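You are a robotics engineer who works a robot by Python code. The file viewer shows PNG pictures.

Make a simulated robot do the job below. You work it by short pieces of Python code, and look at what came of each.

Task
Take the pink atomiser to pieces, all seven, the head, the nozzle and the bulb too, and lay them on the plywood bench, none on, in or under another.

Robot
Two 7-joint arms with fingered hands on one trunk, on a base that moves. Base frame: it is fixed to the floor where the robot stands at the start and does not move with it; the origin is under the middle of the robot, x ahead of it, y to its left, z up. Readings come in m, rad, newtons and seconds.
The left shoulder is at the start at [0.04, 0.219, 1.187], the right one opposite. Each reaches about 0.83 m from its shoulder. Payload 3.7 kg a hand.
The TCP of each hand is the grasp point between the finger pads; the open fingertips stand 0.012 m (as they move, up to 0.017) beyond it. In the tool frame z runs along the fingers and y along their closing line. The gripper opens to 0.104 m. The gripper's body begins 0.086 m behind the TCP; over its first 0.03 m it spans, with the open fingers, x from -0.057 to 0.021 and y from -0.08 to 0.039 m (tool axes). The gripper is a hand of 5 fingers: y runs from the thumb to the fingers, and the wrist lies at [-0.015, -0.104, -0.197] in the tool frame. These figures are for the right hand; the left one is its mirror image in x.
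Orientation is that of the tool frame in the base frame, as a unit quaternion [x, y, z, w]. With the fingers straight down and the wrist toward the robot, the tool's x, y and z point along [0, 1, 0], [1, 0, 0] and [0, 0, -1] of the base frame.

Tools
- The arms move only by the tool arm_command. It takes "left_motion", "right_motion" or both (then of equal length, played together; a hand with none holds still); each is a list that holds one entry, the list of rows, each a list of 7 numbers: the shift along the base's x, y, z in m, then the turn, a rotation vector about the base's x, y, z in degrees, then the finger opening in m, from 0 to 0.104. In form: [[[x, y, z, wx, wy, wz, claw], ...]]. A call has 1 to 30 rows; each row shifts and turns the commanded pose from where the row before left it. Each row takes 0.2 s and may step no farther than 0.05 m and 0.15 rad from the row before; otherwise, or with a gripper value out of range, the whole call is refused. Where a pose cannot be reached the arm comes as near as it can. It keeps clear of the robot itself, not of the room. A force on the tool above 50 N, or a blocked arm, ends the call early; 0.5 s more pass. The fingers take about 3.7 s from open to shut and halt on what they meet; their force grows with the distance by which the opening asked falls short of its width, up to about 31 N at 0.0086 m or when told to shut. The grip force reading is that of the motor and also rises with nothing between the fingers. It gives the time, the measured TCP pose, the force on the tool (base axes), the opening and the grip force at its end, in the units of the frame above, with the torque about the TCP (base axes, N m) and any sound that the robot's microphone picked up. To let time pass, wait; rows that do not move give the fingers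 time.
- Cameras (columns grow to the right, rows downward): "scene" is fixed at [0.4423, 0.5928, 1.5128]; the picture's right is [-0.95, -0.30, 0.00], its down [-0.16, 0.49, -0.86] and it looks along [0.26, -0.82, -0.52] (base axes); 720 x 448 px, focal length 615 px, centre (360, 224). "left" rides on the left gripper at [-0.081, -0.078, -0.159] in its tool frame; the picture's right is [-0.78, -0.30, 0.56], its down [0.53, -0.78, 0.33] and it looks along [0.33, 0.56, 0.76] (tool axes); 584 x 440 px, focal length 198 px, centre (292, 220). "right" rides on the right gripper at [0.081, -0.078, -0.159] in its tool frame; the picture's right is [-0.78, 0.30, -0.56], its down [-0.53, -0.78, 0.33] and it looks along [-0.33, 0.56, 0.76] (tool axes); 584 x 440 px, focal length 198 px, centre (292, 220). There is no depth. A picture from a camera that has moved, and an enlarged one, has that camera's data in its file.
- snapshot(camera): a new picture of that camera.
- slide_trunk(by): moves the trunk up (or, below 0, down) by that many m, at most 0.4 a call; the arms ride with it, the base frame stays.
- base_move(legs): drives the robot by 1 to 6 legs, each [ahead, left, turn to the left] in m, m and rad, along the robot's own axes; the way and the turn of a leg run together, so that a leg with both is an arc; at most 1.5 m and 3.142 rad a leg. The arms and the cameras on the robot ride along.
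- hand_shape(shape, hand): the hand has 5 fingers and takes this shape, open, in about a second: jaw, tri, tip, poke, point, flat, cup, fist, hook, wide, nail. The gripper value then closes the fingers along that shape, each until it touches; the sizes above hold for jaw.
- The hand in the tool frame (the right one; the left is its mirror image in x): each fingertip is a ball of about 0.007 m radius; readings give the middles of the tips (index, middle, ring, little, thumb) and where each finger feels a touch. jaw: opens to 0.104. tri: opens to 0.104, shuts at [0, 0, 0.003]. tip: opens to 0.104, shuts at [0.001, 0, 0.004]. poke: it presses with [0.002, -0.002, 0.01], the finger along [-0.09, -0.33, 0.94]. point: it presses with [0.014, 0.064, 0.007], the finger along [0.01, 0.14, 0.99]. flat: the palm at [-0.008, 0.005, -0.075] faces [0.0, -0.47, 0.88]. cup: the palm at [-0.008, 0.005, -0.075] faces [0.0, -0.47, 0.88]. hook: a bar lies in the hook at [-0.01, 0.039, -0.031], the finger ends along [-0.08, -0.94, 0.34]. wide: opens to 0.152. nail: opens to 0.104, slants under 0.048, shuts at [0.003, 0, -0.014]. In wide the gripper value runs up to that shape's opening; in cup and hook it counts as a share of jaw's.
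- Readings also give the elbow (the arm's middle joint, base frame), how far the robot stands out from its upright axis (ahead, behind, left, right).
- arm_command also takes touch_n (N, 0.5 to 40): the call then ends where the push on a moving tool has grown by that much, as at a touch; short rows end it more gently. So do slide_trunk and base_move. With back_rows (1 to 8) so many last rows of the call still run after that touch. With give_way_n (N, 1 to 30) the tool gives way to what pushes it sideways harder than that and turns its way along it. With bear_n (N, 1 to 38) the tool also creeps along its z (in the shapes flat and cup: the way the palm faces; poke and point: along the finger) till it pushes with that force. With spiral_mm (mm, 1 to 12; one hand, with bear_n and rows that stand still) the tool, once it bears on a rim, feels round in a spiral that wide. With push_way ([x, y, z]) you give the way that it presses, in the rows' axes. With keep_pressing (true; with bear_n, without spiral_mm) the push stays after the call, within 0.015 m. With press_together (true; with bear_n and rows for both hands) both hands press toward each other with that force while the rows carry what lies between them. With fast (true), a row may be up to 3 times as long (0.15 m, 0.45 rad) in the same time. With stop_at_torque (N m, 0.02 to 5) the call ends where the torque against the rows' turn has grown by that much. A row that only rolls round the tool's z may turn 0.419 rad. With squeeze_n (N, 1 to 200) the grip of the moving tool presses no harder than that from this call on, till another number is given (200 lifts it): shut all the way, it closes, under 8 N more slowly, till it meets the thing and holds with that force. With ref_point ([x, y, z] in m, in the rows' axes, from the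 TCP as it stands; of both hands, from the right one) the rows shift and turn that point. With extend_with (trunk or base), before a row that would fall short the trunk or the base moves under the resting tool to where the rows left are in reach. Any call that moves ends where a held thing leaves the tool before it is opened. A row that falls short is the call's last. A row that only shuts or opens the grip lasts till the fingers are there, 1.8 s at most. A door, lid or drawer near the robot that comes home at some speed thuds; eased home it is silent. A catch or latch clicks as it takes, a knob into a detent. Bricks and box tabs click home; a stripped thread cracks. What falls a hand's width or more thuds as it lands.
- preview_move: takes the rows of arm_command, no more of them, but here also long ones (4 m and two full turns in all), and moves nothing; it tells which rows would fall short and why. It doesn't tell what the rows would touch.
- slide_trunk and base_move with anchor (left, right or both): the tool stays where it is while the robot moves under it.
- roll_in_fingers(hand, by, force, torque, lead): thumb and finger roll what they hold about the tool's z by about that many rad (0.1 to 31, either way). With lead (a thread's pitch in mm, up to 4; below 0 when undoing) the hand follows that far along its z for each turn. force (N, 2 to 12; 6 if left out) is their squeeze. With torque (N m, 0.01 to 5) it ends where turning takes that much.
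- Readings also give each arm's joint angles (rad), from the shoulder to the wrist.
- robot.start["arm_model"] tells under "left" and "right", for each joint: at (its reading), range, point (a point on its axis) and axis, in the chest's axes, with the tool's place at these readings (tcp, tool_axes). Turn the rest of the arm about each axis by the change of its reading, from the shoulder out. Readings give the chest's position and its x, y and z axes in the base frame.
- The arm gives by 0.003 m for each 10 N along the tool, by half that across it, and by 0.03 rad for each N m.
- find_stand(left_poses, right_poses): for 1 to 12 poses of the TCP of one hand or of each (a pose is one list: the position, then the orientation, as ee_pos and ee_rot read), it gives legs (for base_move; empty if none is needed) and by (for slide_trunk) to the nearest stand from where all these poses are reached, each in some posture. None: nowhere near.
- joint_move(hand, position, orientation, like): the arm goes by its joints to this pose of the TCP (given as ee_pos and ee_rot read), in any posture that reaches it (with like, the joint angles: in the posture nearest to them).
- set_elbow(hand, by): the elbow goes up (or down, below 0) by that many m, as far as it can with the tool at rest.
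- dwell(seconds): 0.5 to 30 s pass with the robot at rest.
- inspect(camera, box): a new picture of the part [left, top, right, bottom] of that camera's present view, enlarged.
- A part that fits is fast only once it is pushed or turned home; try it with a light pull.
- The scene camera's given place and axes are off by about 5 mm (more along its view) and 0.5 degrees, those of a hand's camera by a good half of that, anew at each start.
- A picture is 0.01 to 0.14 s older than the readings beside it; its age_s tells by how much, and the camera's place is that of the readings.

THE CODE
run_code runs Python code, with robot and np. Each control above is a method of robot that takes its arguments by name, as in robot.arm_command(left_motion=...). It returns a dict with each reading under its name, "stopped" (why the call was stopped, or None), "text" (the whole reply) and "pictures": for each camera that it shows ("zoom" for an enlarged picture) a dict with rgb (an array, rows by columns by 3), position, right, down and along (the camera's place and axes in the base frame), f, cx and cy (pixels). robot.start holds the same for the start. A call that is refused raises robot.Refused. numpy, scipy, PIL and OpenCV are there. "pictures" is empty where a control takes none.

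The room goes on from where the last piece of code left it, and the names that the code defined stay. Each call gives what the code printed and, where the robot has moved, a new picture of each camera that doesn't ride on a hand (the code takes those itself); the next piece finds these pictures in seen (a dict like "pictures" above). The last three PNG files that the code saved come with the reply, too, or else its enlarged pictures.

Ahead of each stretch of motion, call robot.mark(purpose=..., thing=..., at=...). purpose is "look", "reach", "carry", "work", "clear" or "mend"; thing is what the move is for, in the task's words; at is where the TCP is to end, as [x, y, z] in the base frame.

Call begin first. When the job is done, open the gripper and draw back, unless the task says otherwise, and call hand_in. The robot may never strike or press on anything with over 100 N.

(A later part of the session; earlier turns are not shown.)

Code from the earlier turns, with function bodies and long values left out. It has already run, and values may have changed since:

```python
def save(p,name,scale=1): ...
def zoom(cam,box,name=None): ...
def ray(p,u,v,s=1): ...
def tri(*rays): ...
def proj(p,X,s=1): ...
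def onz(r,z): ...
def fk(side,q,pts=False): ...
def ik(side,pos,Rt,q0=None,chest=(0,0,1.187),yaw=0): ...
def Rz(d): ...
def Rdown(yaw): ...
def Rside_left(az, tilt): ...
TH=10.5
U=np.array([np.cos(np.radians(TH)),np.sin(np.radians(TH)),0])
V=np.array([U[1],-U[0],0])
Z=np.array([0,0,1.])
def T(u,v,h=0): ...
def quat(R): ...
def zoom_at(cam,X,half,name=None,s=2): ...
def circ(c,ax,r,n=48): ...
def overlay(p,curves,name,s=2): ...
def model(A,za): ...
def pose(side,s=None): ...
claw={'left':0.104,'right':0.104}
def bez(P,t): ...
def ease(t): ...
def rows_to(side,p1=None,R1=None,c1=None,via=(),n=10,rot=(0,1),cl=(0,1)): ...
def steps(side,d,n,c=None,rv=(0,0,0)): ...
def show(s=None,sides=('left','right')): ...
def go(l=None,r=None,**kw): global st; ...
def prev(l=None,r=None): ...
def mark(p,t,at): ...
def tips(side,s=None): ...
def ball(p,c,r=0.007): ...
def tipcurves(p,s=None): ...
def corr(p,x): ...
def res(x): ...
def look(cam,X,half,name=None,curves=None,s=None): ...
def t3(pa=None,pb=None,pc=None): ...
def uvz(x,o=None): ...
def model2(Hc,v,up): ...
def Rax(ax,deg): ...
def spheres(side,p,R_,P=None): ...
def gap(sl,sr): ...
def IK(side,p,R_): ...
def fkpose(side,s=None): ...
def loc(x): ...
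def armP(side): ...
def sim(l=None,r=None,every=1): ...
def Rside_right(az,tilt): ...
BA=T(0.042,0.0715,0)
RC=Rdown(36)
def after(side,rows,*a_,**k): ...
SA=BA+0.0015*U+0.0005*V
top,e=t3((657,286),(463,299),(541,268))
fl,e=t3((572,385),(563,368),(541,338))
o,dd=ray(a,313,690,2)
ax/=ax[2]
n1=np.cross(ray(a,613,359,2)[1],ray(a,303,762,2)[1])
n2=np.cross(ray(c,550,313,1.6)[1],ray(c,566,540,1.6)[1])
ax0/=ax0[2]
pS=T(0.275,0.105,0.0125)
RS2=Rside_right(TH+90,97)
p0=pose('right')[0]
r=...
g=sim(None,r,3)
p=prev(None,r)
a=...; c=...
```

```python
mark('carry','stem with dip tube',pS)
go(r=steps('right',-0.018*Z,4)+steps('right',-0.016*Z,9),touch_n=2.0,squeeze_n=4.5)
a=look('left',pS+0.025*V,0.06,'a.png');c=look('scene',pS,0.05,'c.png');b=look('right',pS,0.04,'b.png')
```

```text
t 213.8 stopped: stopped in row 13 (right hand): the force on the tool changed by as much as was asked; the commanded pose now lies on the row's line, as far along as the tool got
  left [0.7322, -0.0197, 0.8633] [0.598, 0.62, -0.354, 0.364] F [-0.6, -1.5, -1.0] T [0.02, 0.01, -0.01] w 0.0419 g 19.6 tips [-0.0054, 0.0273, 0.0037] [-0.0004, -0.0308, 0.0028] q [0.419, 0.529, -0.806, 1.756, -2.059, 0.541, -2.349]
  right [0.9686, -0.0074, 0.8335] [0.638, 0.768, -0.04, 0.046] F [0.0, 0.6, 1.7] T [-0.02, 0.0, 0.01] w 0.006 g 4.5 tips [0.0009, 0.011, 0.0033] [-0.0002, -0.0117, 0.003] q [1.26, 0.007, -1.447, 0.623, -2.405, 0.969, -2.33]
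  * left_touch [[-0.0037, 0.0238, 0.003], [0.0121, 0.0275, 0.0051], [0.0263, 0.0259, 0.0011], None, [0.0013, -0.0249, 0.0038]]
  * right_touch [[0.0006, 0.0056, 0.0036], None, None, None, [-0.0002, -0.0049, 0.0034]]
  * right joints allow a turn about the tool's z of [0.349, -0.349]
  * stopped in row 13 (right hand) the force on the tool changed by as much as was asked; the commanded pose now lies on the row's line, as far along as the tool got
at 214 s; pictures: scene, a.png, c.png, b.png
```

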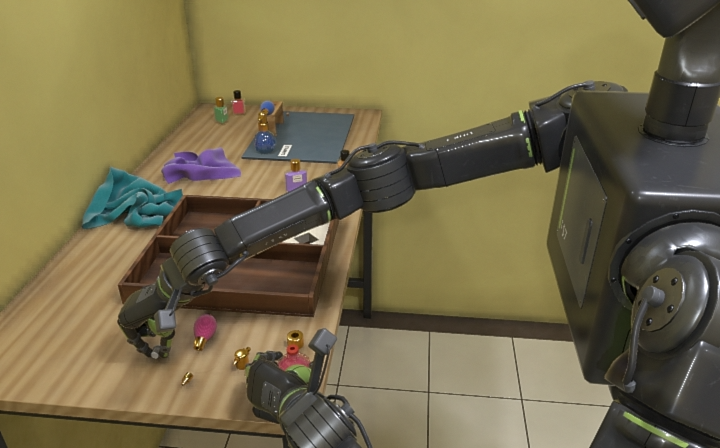

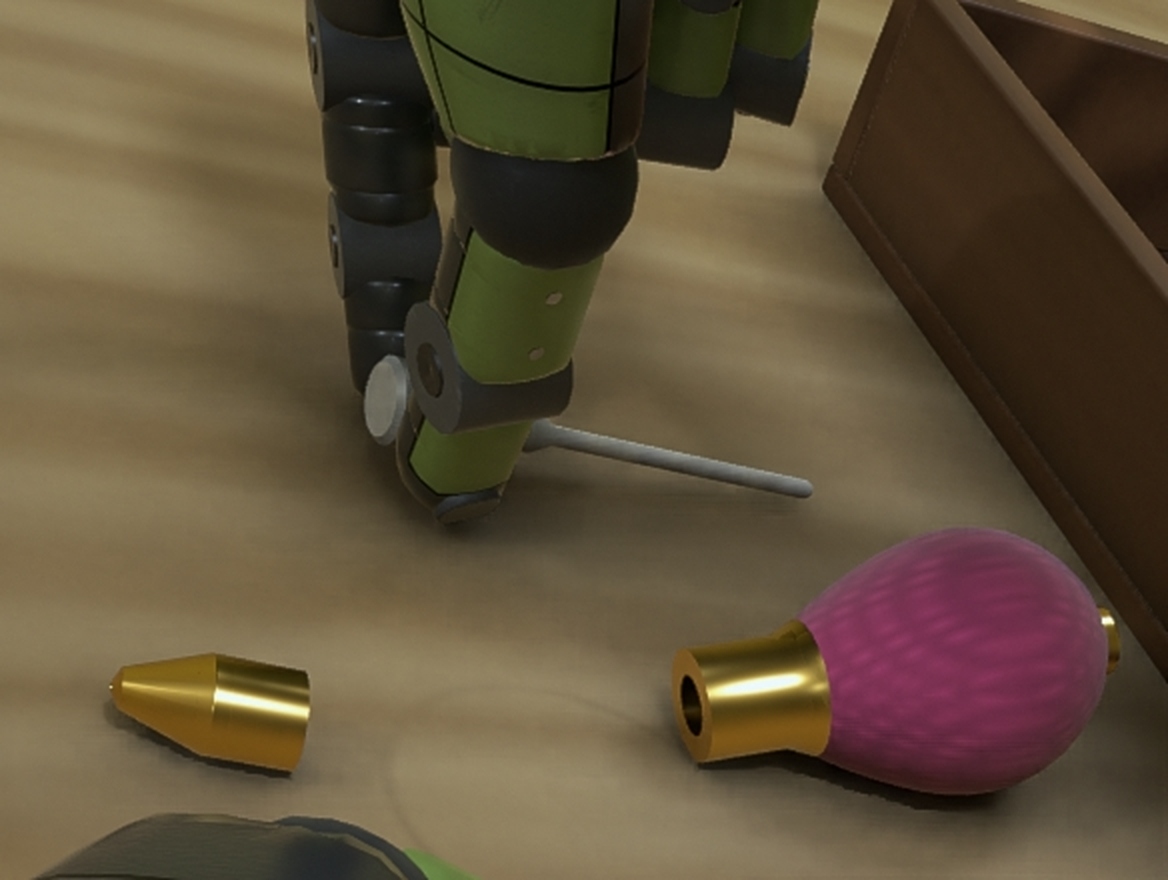

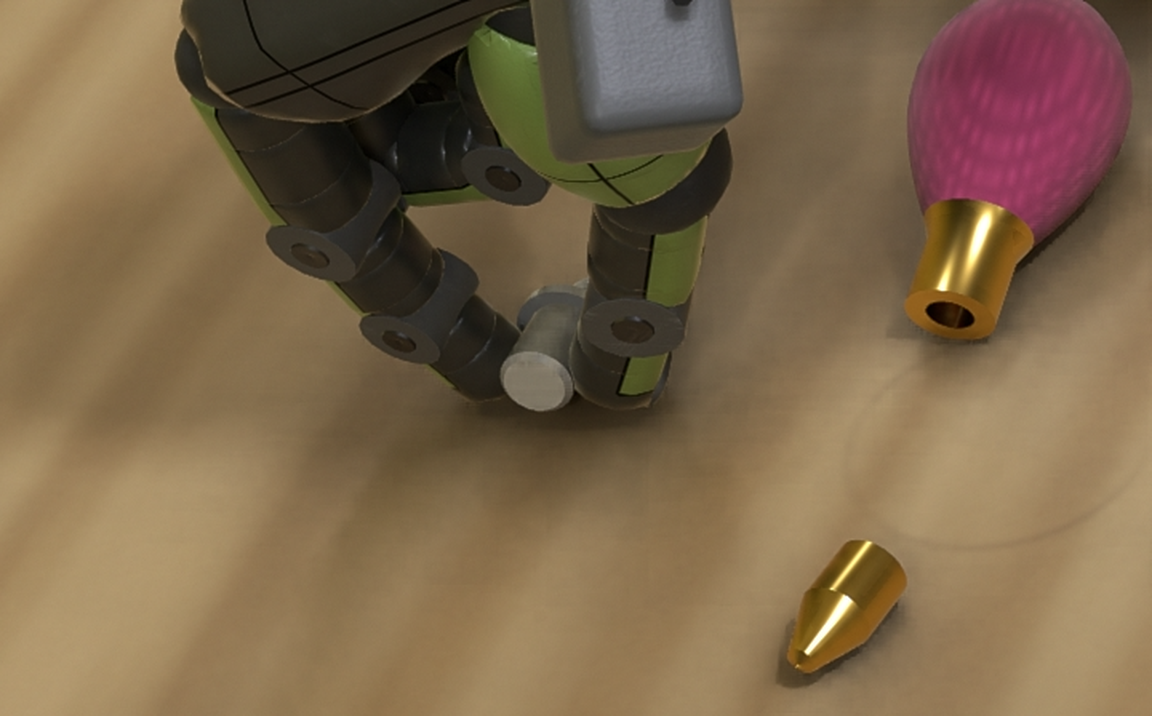

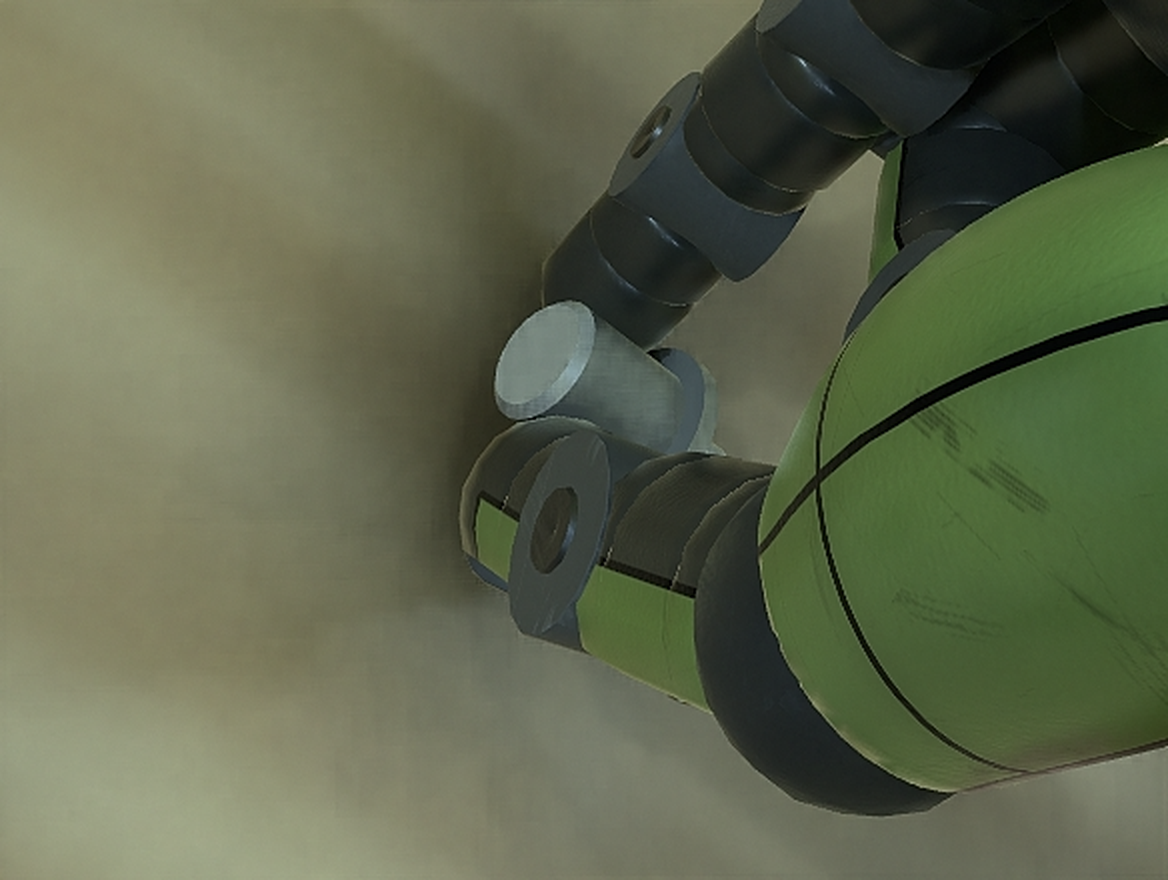

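```python
mark('clear','stem with dip tube',pose('right')[0])
go(r=steps('right',[0,0,0],1,0.013)+steps('right',[0,0,0],1,0.017)+steps('right',[0,0,0],2,0.026))
pr=BA+0.1*Z; p0=pose('right')[0]
r=rows_to('right',pr,RC,0.03,via=[p0+0.09*Z-0.008*V,T(0.16,0.12,0.15),pr+0.04*Z],n=17,rot=(0.15,0.85))
g=sim(None,r,2); p=prev(None,r)
if g>0.02 and 'every row' in p['text']:
    mark('reach','red seal',pr); go(r=r)
    a=look('left',BA+0.08*Z,0.04,'a.png');b=look('right',BA+0.08*Z,0.04,'b.png');c=look('scene',BA+0.08*Z,0.045,'c.png')
```

```text
t 216.5 stopped: None
  left [0.7323, -0.0196, 0.8632] [0.598, 0.62, -0.353, 0.365] F [-1.0, -0.5, -1.5] T [0.04, 0.03, 0.02] w 0.0428 g 19.9 tips [-0.0061, 0.0263, 0.0041] [-0.0004, -0.0308, 0.0028] q [0.419, 0.529, -0.806, 1.758, -2.061, 0.541, -2.347]
  right [0.9675, -0.0084, 0.8329] [0.638, 0.768, -0.04, 0.046] F [0.3, 0.0, 0.7] T [-0.01, -0.01, -0.02] w 0.0239 g 0.0 tips [-0.0007, 0.0194, 0.0042] [-0.0004, -0.0214, 0.0031] q [1.26, 0.016, -1.447, 0.639, -2.407, 0.976, -2.325]
  * left_mean force [-0.53, -0.15, -0.49]
  * left_touch [[-0.004, 0.0231, 0.0035], [0.0107, 0.0283, 0.0052], [0.0272, 0.0262, 0.0011], None, [0.0008, -0.0254, 0.003]]
  * right_mean force [0.02, -0.08, 0.77]
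  * right joints allow a turn about the tool's z of [0.349, -0.349]
gaps [(0.093, (5, 0)), (0.108, (5, 0)), (0.121, (5, 0)), (0.099, (0, 0)), (0.074, (0, 0)), (0.063, (0, 0)), (0.062, (0, 0)), (0.059, (0, 0)), (0.053, (0, 0))]
every row is in reach
right fingertips at the last pose, as now bent (base frame): [[0.749, -0.007, 0.916], [0.734, -0.028, 0.967], [0.742, -0.043, 0.976], [0.746, -0.053, 0.982], [0.716, -0.032, 0.917]]
t 220.7 stopped: None
  left [0.7324, -0.02, 0.8632] [0.598, 0.62, -0.353, 0.365] F [1.3, -0.2, -0.4] T [0.03, -0.02, -0.01] w 0.0428 g 20.2 tips [-0.0061, 0.0263, 0.0041] [-0.0004, -0.0308, 0.0028] q [0.421, 0.529, -0.808, 1.752, -2.058, 0.539, -2.351]
  right [0.7316, -0.0195, 0.9196] [0.453, 0.892, 0.002, 0.0] F [0.2, 1.2, 0.8] T [0.02, 0.0, 0.04] w 0.0274 g 0.1 tips [0.0001, 0.0212, 0.0044] [0.0003, -0.0222, 0.003] q [1.246, 0.557, -1.435, 2.007, -2.388, 1.297, -2.103]
  * left_touch [[-0.0039, 0.0234, 0.0033], [0.0116, 0.0286, 0.0055], [0.0268, 0.0257, 0.0011], None, [0.0008, -0.0245, 0.0022]]
  * right joints allow a turn about the tool's z of [5.411, -0.524]
at 221 s; pictures: scene, a.png, b.png, c.png
```

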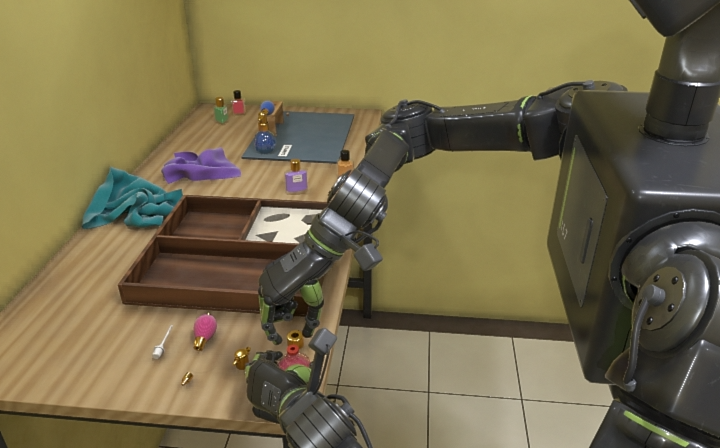

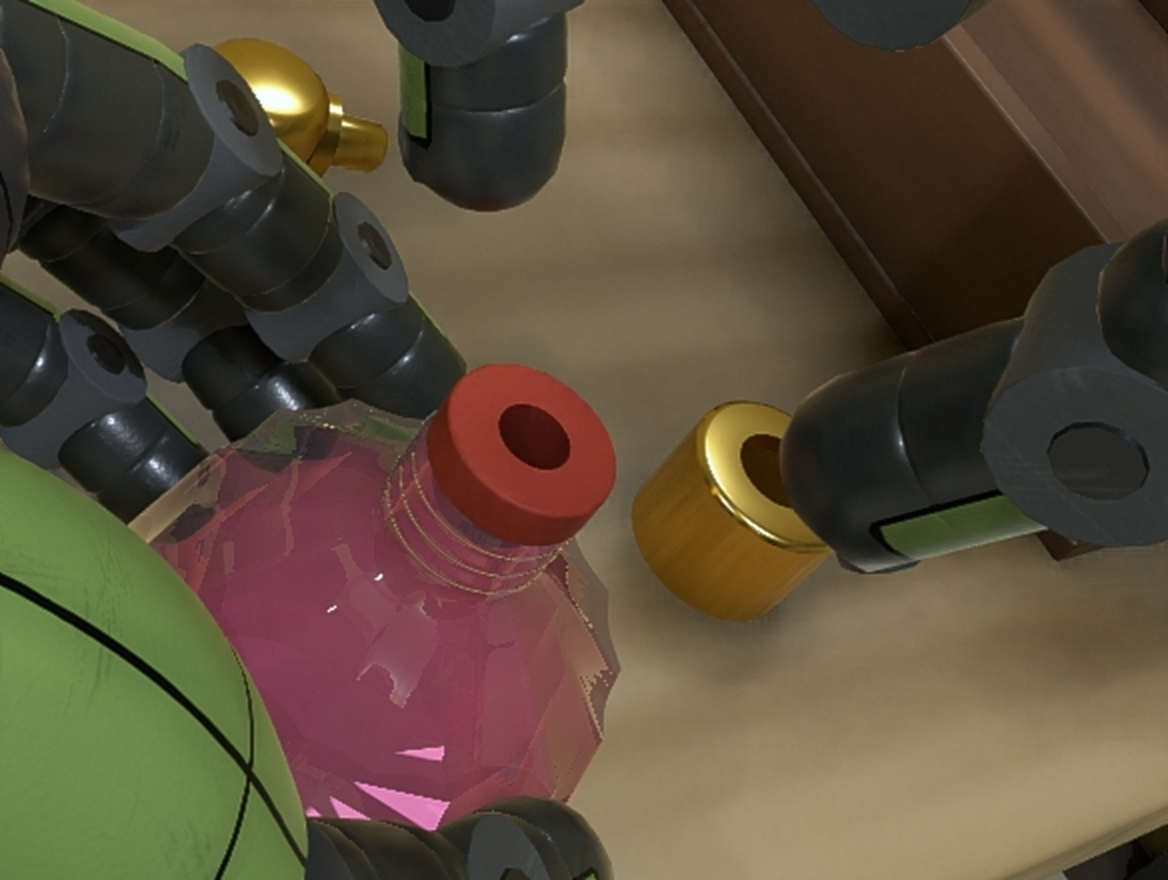

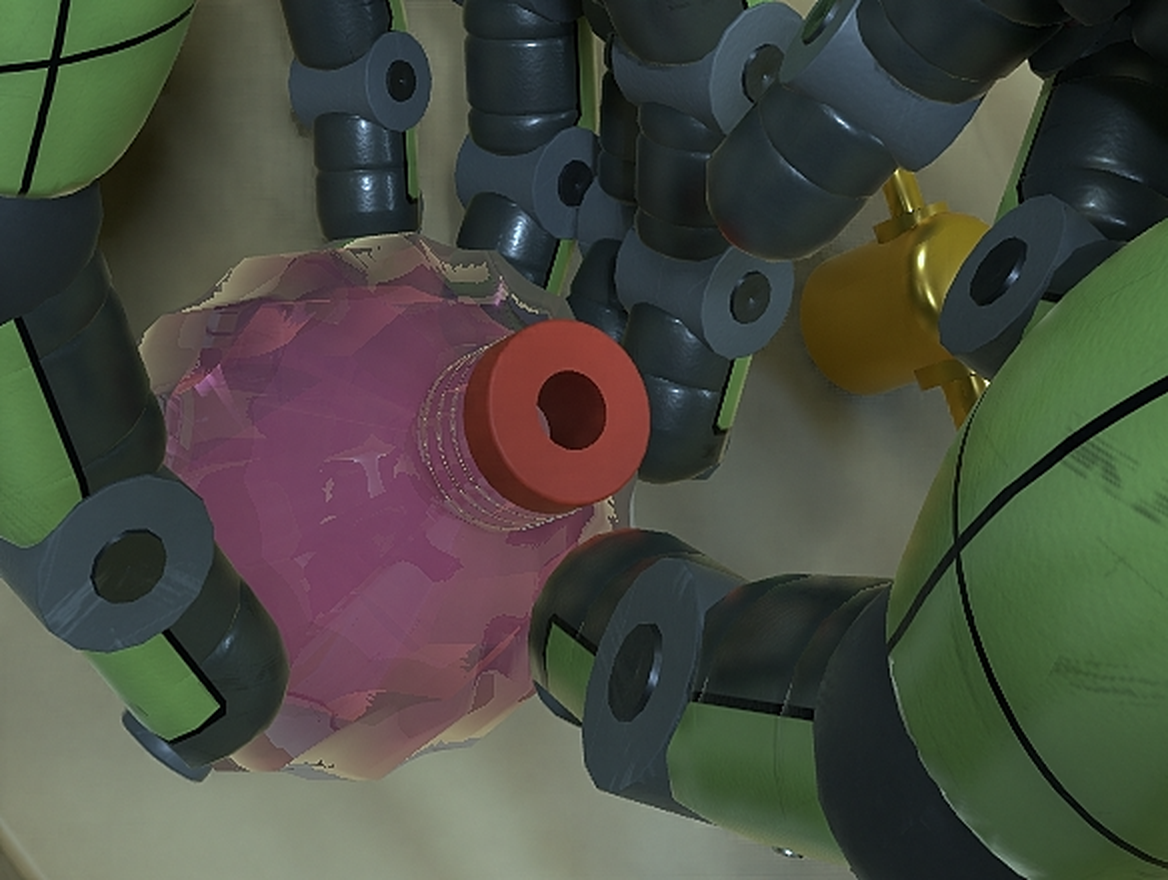

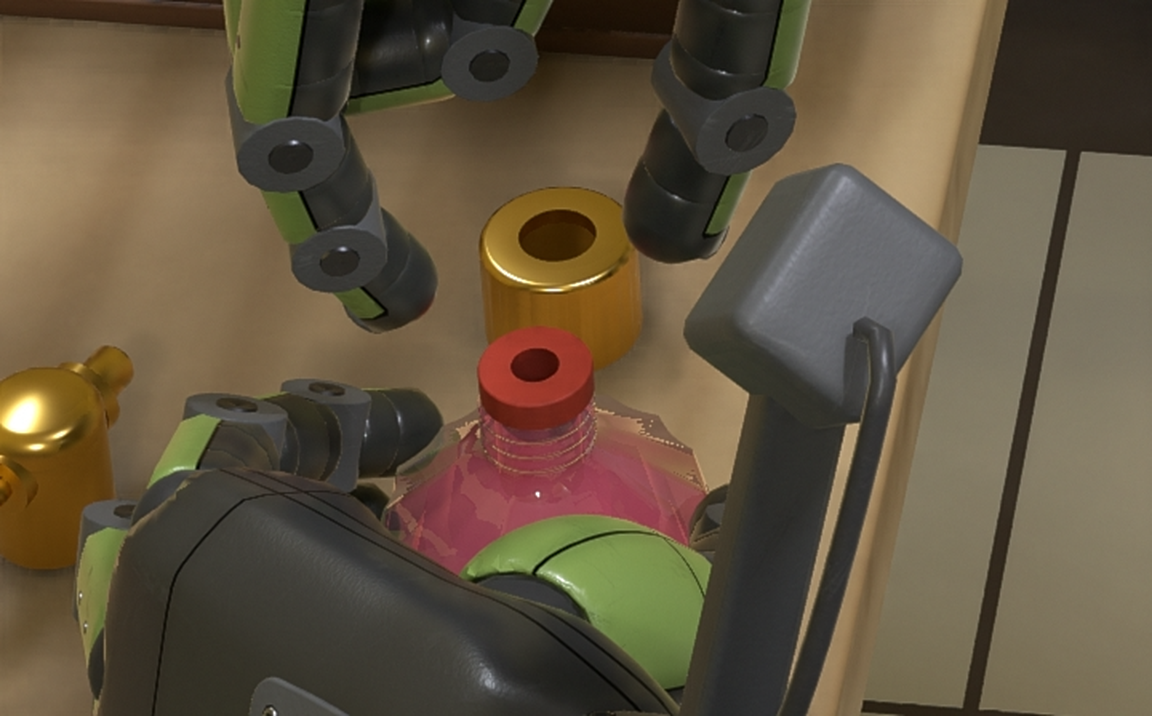

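```python
S,rs=t3((535,436),(572,410),(535,365)); I,ri=t3((484,128),(781,182),(390,280)); Th,rt=t3((878,469),(619,619),(671,216))
print(S,rs,uvz(S,BA)); print(I,ri); print(Th,rt)
print(pose('right')); print(tips('right')); print(claw)
mid=(I+Th)/2
print('mid',mid,'d',S-0.0015*Z+0.001*RC[:,1]-mid)
print(RC)
a=look('left',S,0.04,'a.png'); b=look('right',S,0.04,'b.png'); c=look('scene',S,0.05,'c.png')
```

```text
[ 0.7321 -0.0178  0.8941] [1.7, 1.2, 0.6] [-0.1602 -0.3538 74.0713]
[ 0.7499 -0.0075  0.9153] [2.0, 1.5, 0.6]
[ 0.7141 -0.0328  0.9158] [1.4, 1.5, 0.1]
(array([ 0.7316, -0.0195,  0.9196]), array([[-0.5899,  0.8074,  0.0018],
       [ 0.8074,  0.5899,  0.0036],
       [ 0.0018,  0.0036, -1.    ]]))
[array([ 0.7487, -0.0069,  0.9153]), array([ 0.7328, -0.0284,  0.9668]), array([ 0.7407, -0.0442,  0.9754]), array([ 0.7457, -0.0538,  0.9816]), array([ 0.7135, -0.0323,  0.9165])]
{'left': 0.035, 'right': 0.03}
mid [ 0.732  -0.0202  0.9156] d [ 0.0009  0.0029 -0.023 ]
[[-0.5878  0.809   0.    ]
 [ 0.809   0.5878  0.    ]
 [ 0.      0.     -1.    ]]
at 221 s; pictures: a.png, b.png, c.png
```

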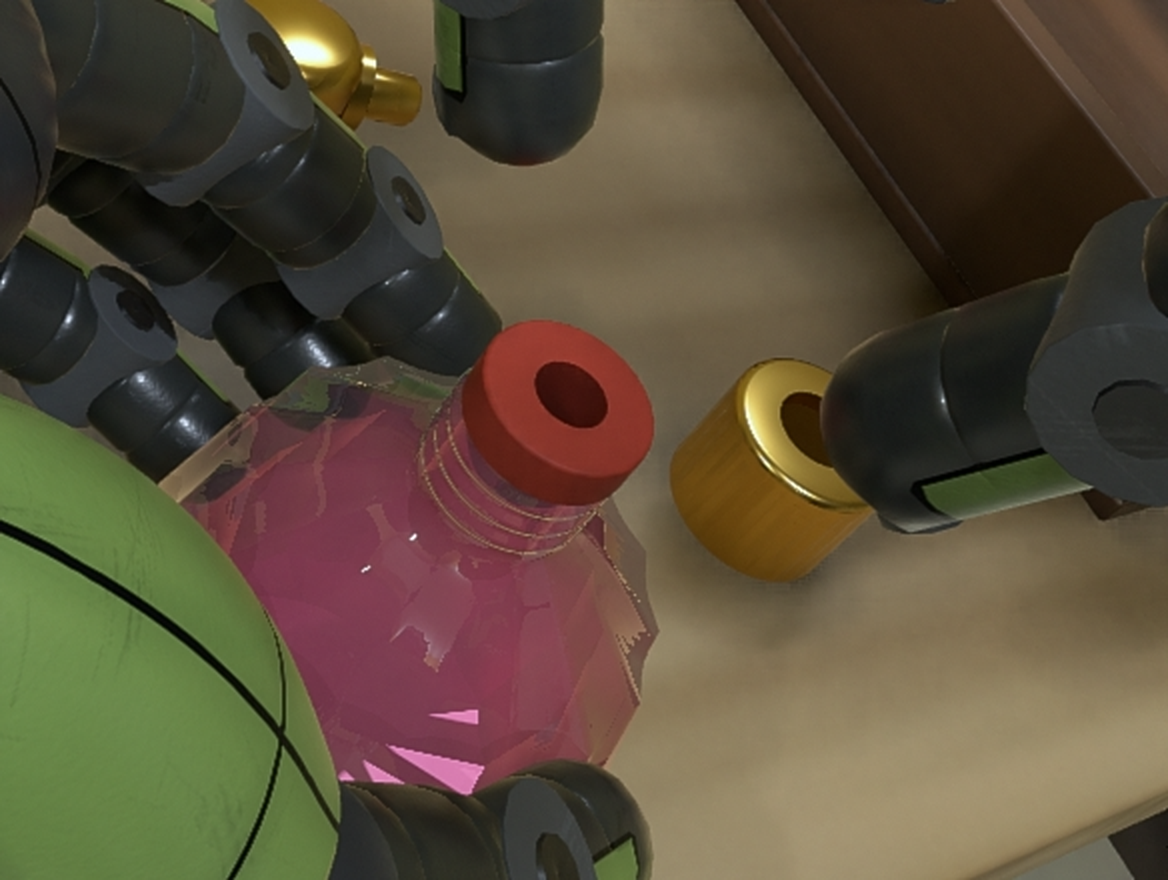

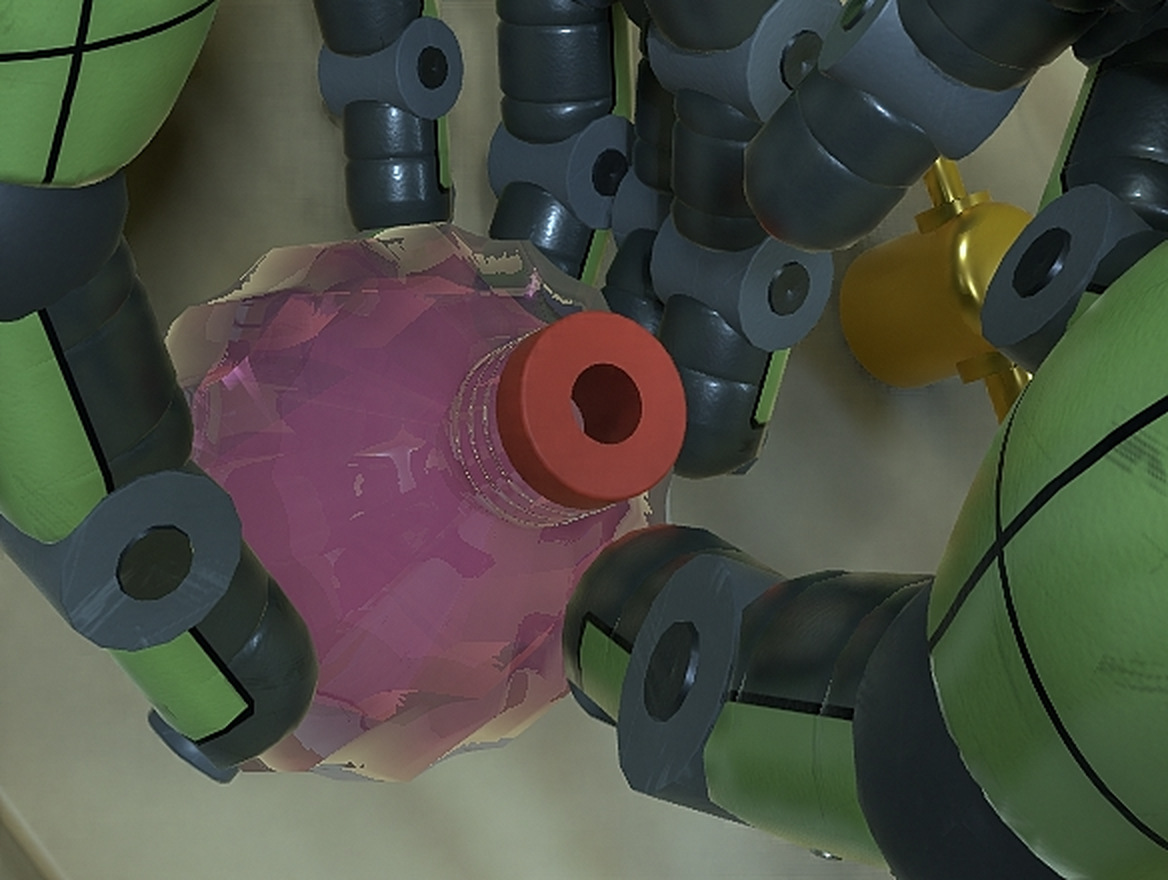

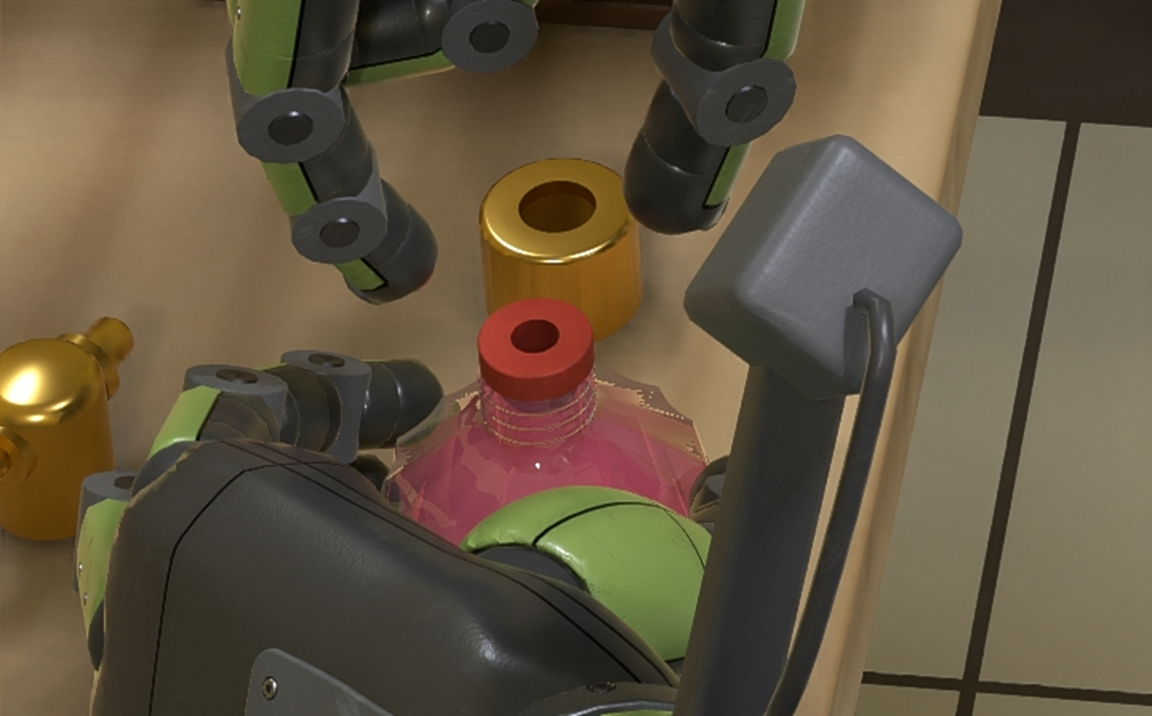

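```python
d=np.array([0.0009,0.0028,-0.0235])
p,_=pose('right')
mark('reach','seal ring',p+d)
r=rows_to('right',p+d,None,0.026,n=6)
print(sim(None,r,2))
go(r=r,touch_n=3)
a=look('left',S,0.03,'a.png'); b=look('right',S,0.03,'b.png'); c=look('scene',S,0.04,'c.png')
print(tips('right'))
```

```text
gaps [(0.052, (0, 0)), (0.046, (0, 0)), (0.04, (0, 0))]
0.039
t 222.4 stopped: None
  left [0.7324, -0.02, 0.8632] [0.598, 0.62, -0.353, 0.365] F [0.6, 0.1, 0.5] T [0.05, -0.03, -0.03] w 0.0428 g 19.7 tips [-0.0061, 0.0263, 0.0041] [-0.0016, -0.0302, 0.0035] q [0.419, 0.529, -0.808, 1.752, -2.058, 0.539, -2.351]
  right [0.7335, -0.0162, 0.8961] [0.453, 0.892, 0.0, 0.0] F [-0.4, 0.2, 0.2] T [-0.01, 0.0, 0.05] w 0.0262 g 0.1 tips [0.0005, 0.0209, 0.0036] [0.0003, -0.0222, 0.003] q [1.206, 0.543, -1.463, 1.974, -2.443, 1.257, -2.096]
  * left_touch [[-0.0042, 0.0233, 0.0022], [0.0107, 0.0281, 0.0053], [0.0269, 0.0267, 0.0013], None, [0.0012, -0.0256, 0.0032]]
  * right joints allow a turn about the tool's z of [5.411, -0.698]
[array([ 0.7501, -0.0035,  0.8925]), array([ 0.7348, -0.0249,  0.9433]), array([ 0.7427, -0.0407,  0.952 ]), array([ 0.7477, -0.0503,  0.9582]), array([ 0.7154, -0.0291,  0.8931])]
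at 222 s; pictures: scene, a.png, b.png, c.png
```

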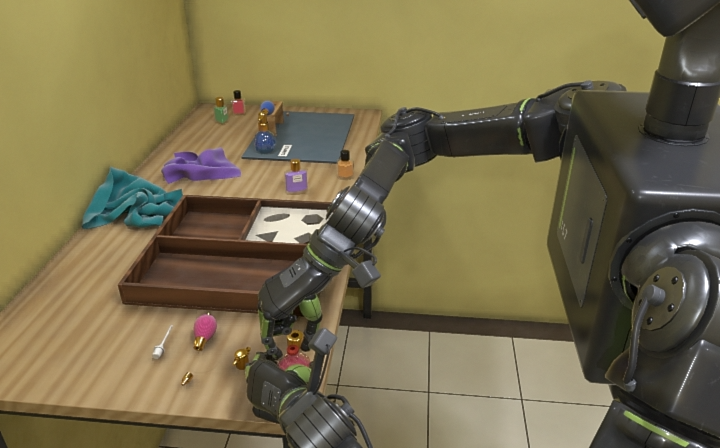

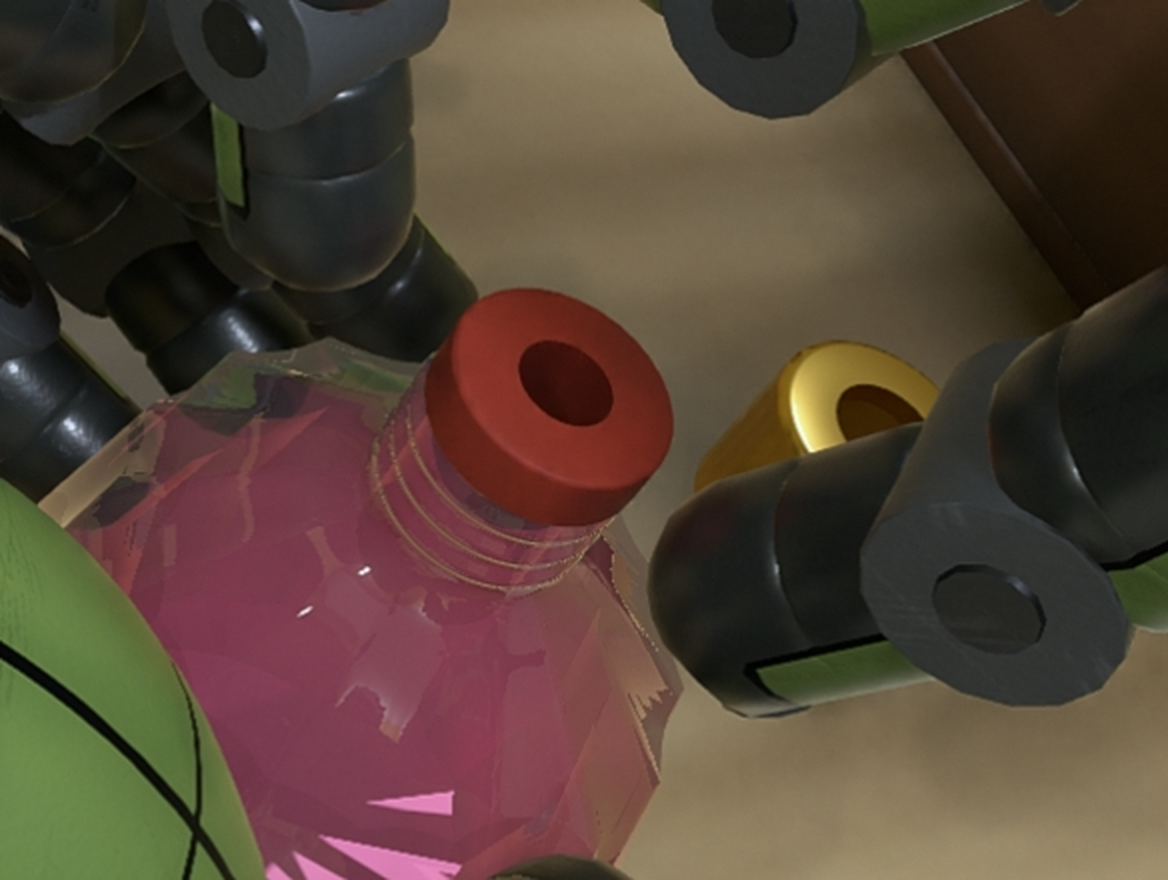

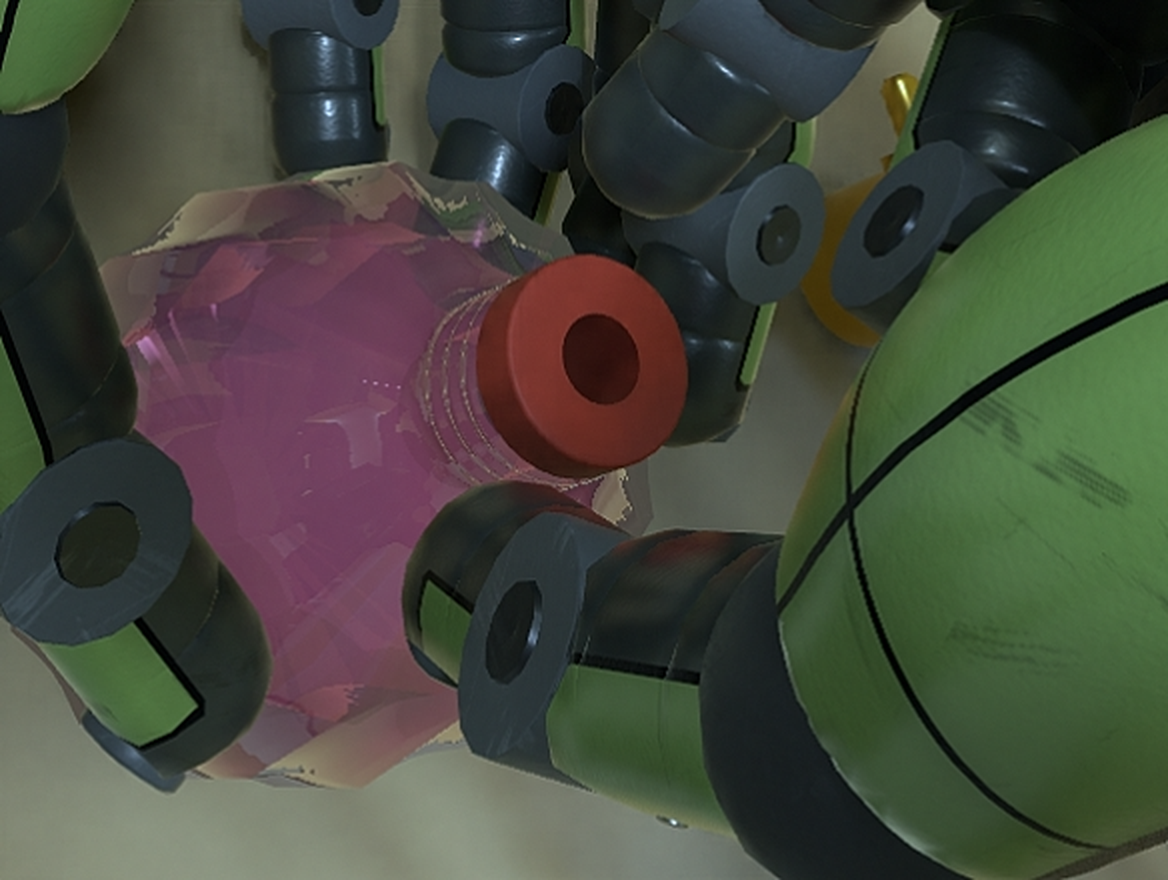

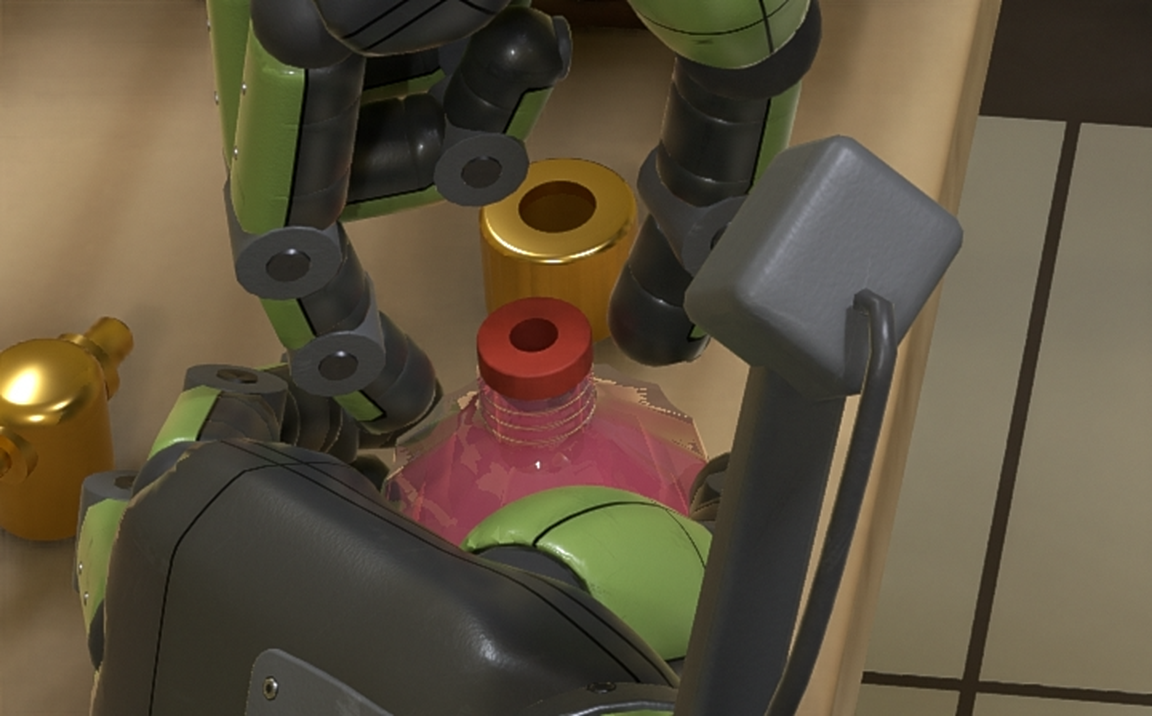

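```python
S,rs=t3((565,385),(600,360),(534,335)); I,ri=t3((322,195),(665,135),(390,385)); Th,rt=t3((765,600),(505,590),(657,317))
print(S,rs,I,ri,Th,rt)
print((RC.T@(I-S))*1000,(RC.T@(Th-S))*1000)
```

```text
[ 0.7305 -0.0148  0.8972] [1.1, 1.0, 0.4] [ 0.7485 -0.0016  0.8947] [1.0, 0.7, 0.4] [ 0.7148 -0.0263  0.895 ] [0.7, 1.0, 0.3]
[ 0.1311 22.3631  2.517 ] [ -0.061  -19.4505   2.2769]
at 222 s; pictures: none, as the robot has not moved
```

```python
p,_=pose('right')
mark('reach','seal ring',p)
r=[[0,0,0,0,0,0,c_] for c_ in (0.022,0.018,0.014,0.008,0.008,0.008)]
go(r=r,squeeze_n=4)
a=look('left',S,0.03,'a.png'); b=look('right',S,0.03,'b.png'); c=look('scene',S,0.04,'c.png')
print(tips('right'))
```

```text
t 224.4 stopped: None
  left [0.7325, -0.0199, 0.8632] [0.598, 0.62, -0.353, 0.365] F [0.7, 0.4, -0.8] T [0.05, 0.0, 0.01] w 0.0428 g 20.2 tips [-0.0061, 0.0263, 0.0041] [-0.0016, -0.0302, 0.0035] q [0.421, 0.529, -0.808, 1.752, -2.056, 0.539, -2.353]
  right [0.7334, -0.0164, 0.8961] [0.453, 0.892, 0.0, 0.0] F [-0.2, -0.5, 0.2] T [-0.03, -0.01, 0.0] w 0.0206 g 4.5 tips [0.0009, 0.0143, 0.0031] [0.0001, -0.0142, 0.002] q [1.206, 0.543, -1.463, 1.974, -2.442, 1.258, -2.096]
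  * left_mean force [0.27, 0.46, -0.52]
  * left_touch [[-0.0044, 0.0231, 0.0029], [0.0108, 0.0278, 0.0053], [0.0267, 0.0261, 0.0007], None, [0.0013, -0.0249, 0.0021]]
  * right_mean force [-0.31, -0.17, -0.06]
  * right_touch [[0.0001, 0.0078, 0.0033], None, None, None, [0.0012, -0.0094, 0.0022]]
  * right joints allow a turn about the tool's z of [5.411, -0.698]
[array([ 0.7444, -0.0072,  0.893 ]), array([ 0.7364, -0.0249,  0.9514]), array([ 0.7431, -0.04  ,  0.9579]), array([ 0.7492, -0.0503,  0.965 ]), array([ 0.7219, -0.0247,  0.8941])]
at 224 s; pictures: scene, a.png, b.png, c.png
```

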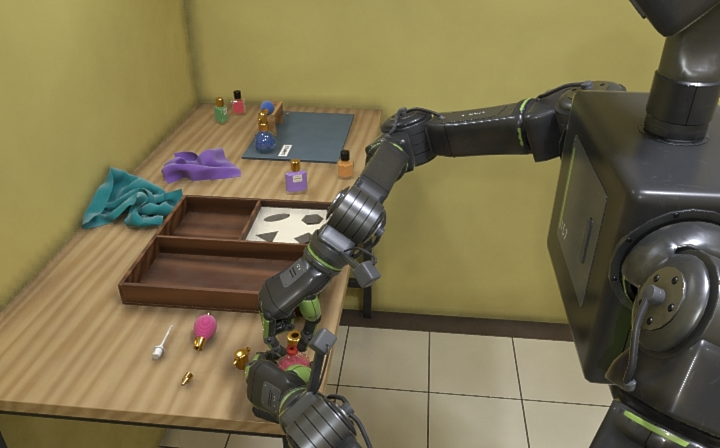

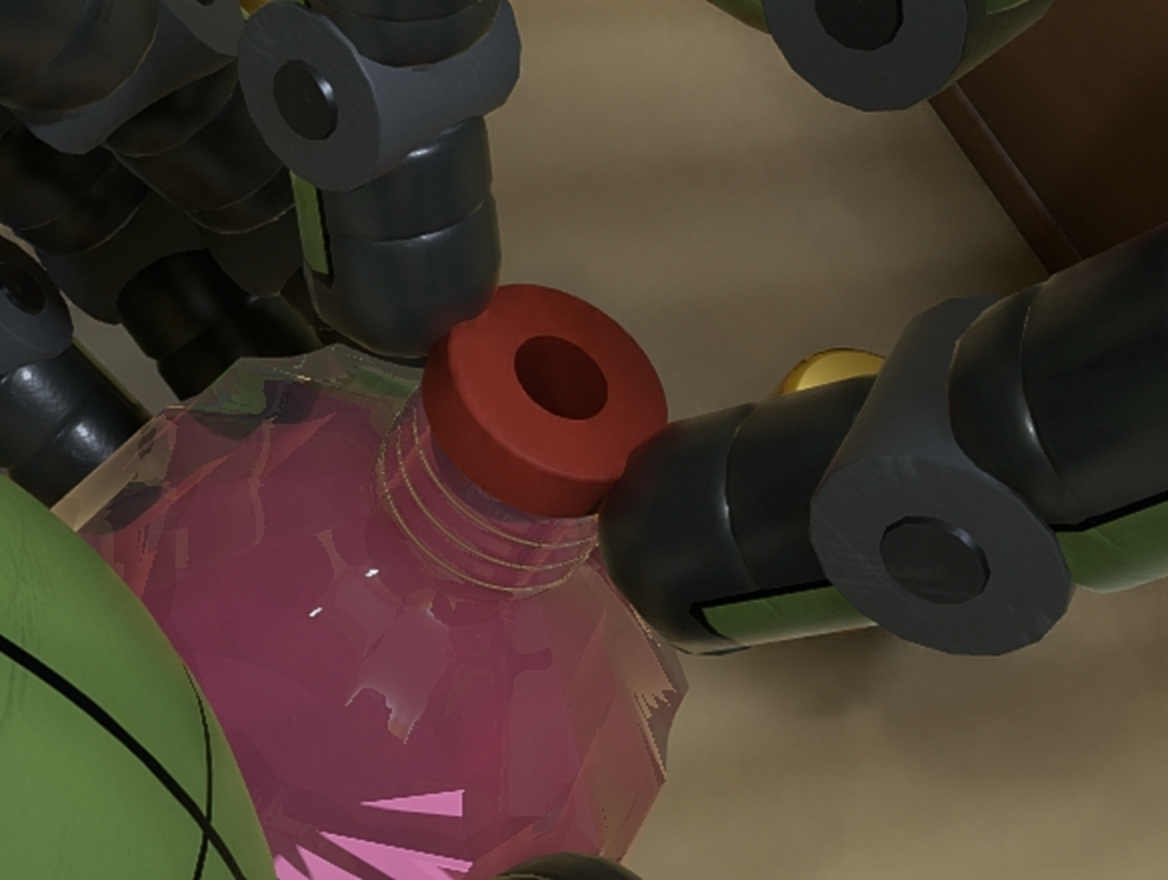

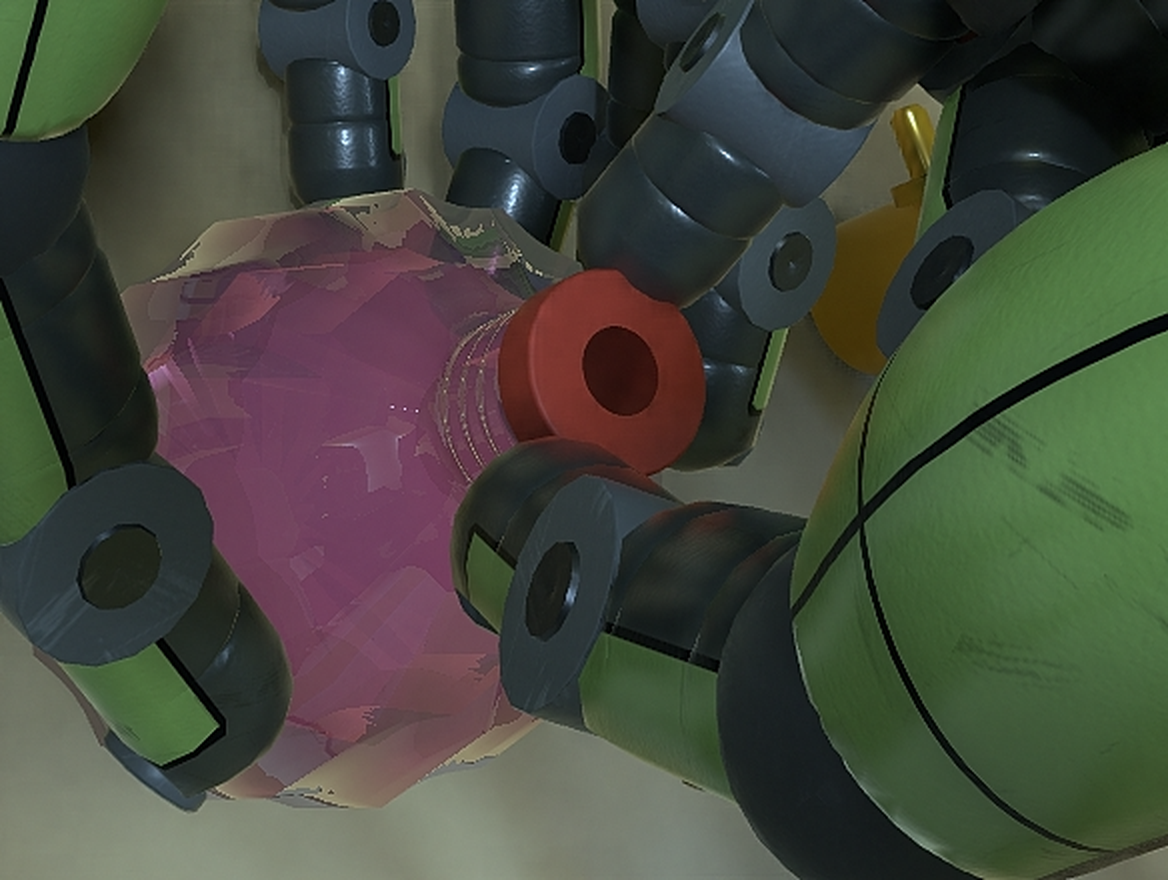

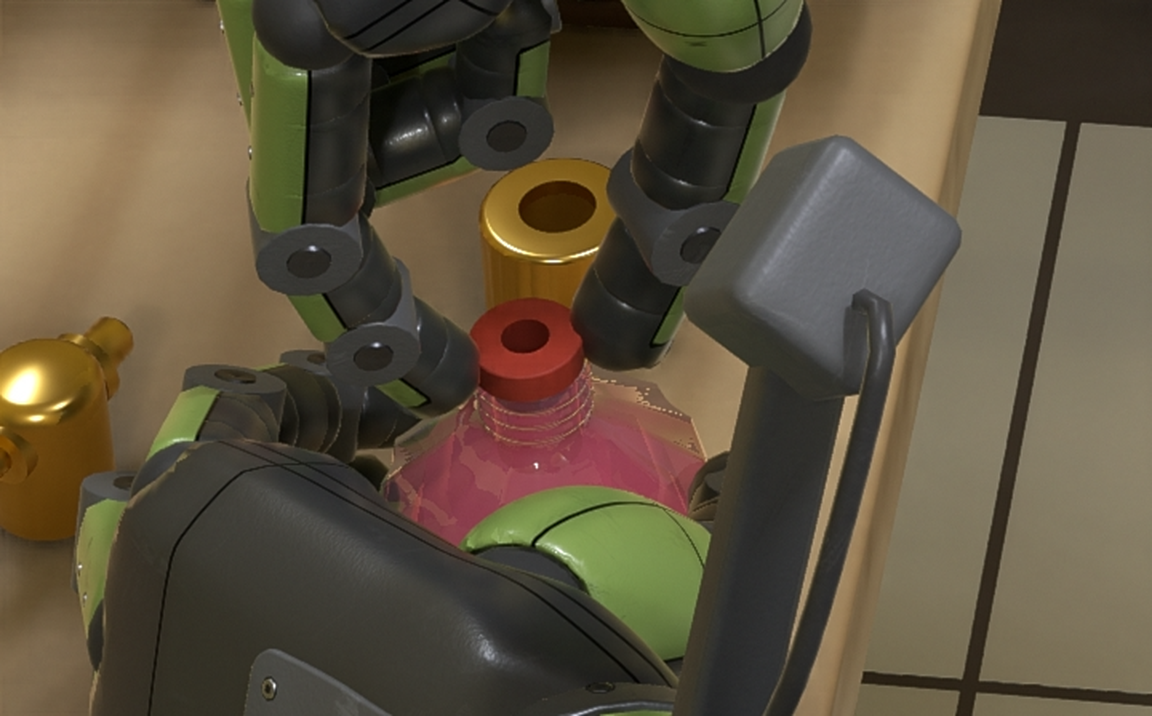

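```python
PS=T(0.135,0.165,0); PS[2]=0.832
RS=Rdown(30)
p,_=pose('right')
up=[[0,0,dz,0,0,0,claw['right']] for dz in (0.002,0.004,0.006,0.008)]
p1=PS+0.012*Z
r=after('right',up,p1,RS,None,via=[p+0.045*Z,PS+0.11*Z,PS+0.06*Z],n=16,rot=(0.1,0.8))
print(np.abs(np.array(r)[:,:3]).max(), sim(None,r,2))
pv=prev(None,r); print(pv if isinstance(pv,str) else '')
```

```text
gaps [(0.039, (0, 0)), (0.044, (0, 0)), (0.051, (0, 0)), (0.057, (0, 0)), (0.068, (0, 0)), (0.084, (0, 0)), (0.099, (0, 0)), (0.106, (0, 0)), (0.106, (0, 0)), (0.106, (0, 0))]
0.015148644610172068 0.039
every row is in reach
right fingertips at the last pose, as now bent (base frame): [[0.853, -0.085, 0.842], [0.842, -0.101, 0.9], [0.848, -0.117, 0.907], [0.853, -0.128, 0.913], [0.828, -0.1, 0.843]]
at 224 s; pictures: scene
```

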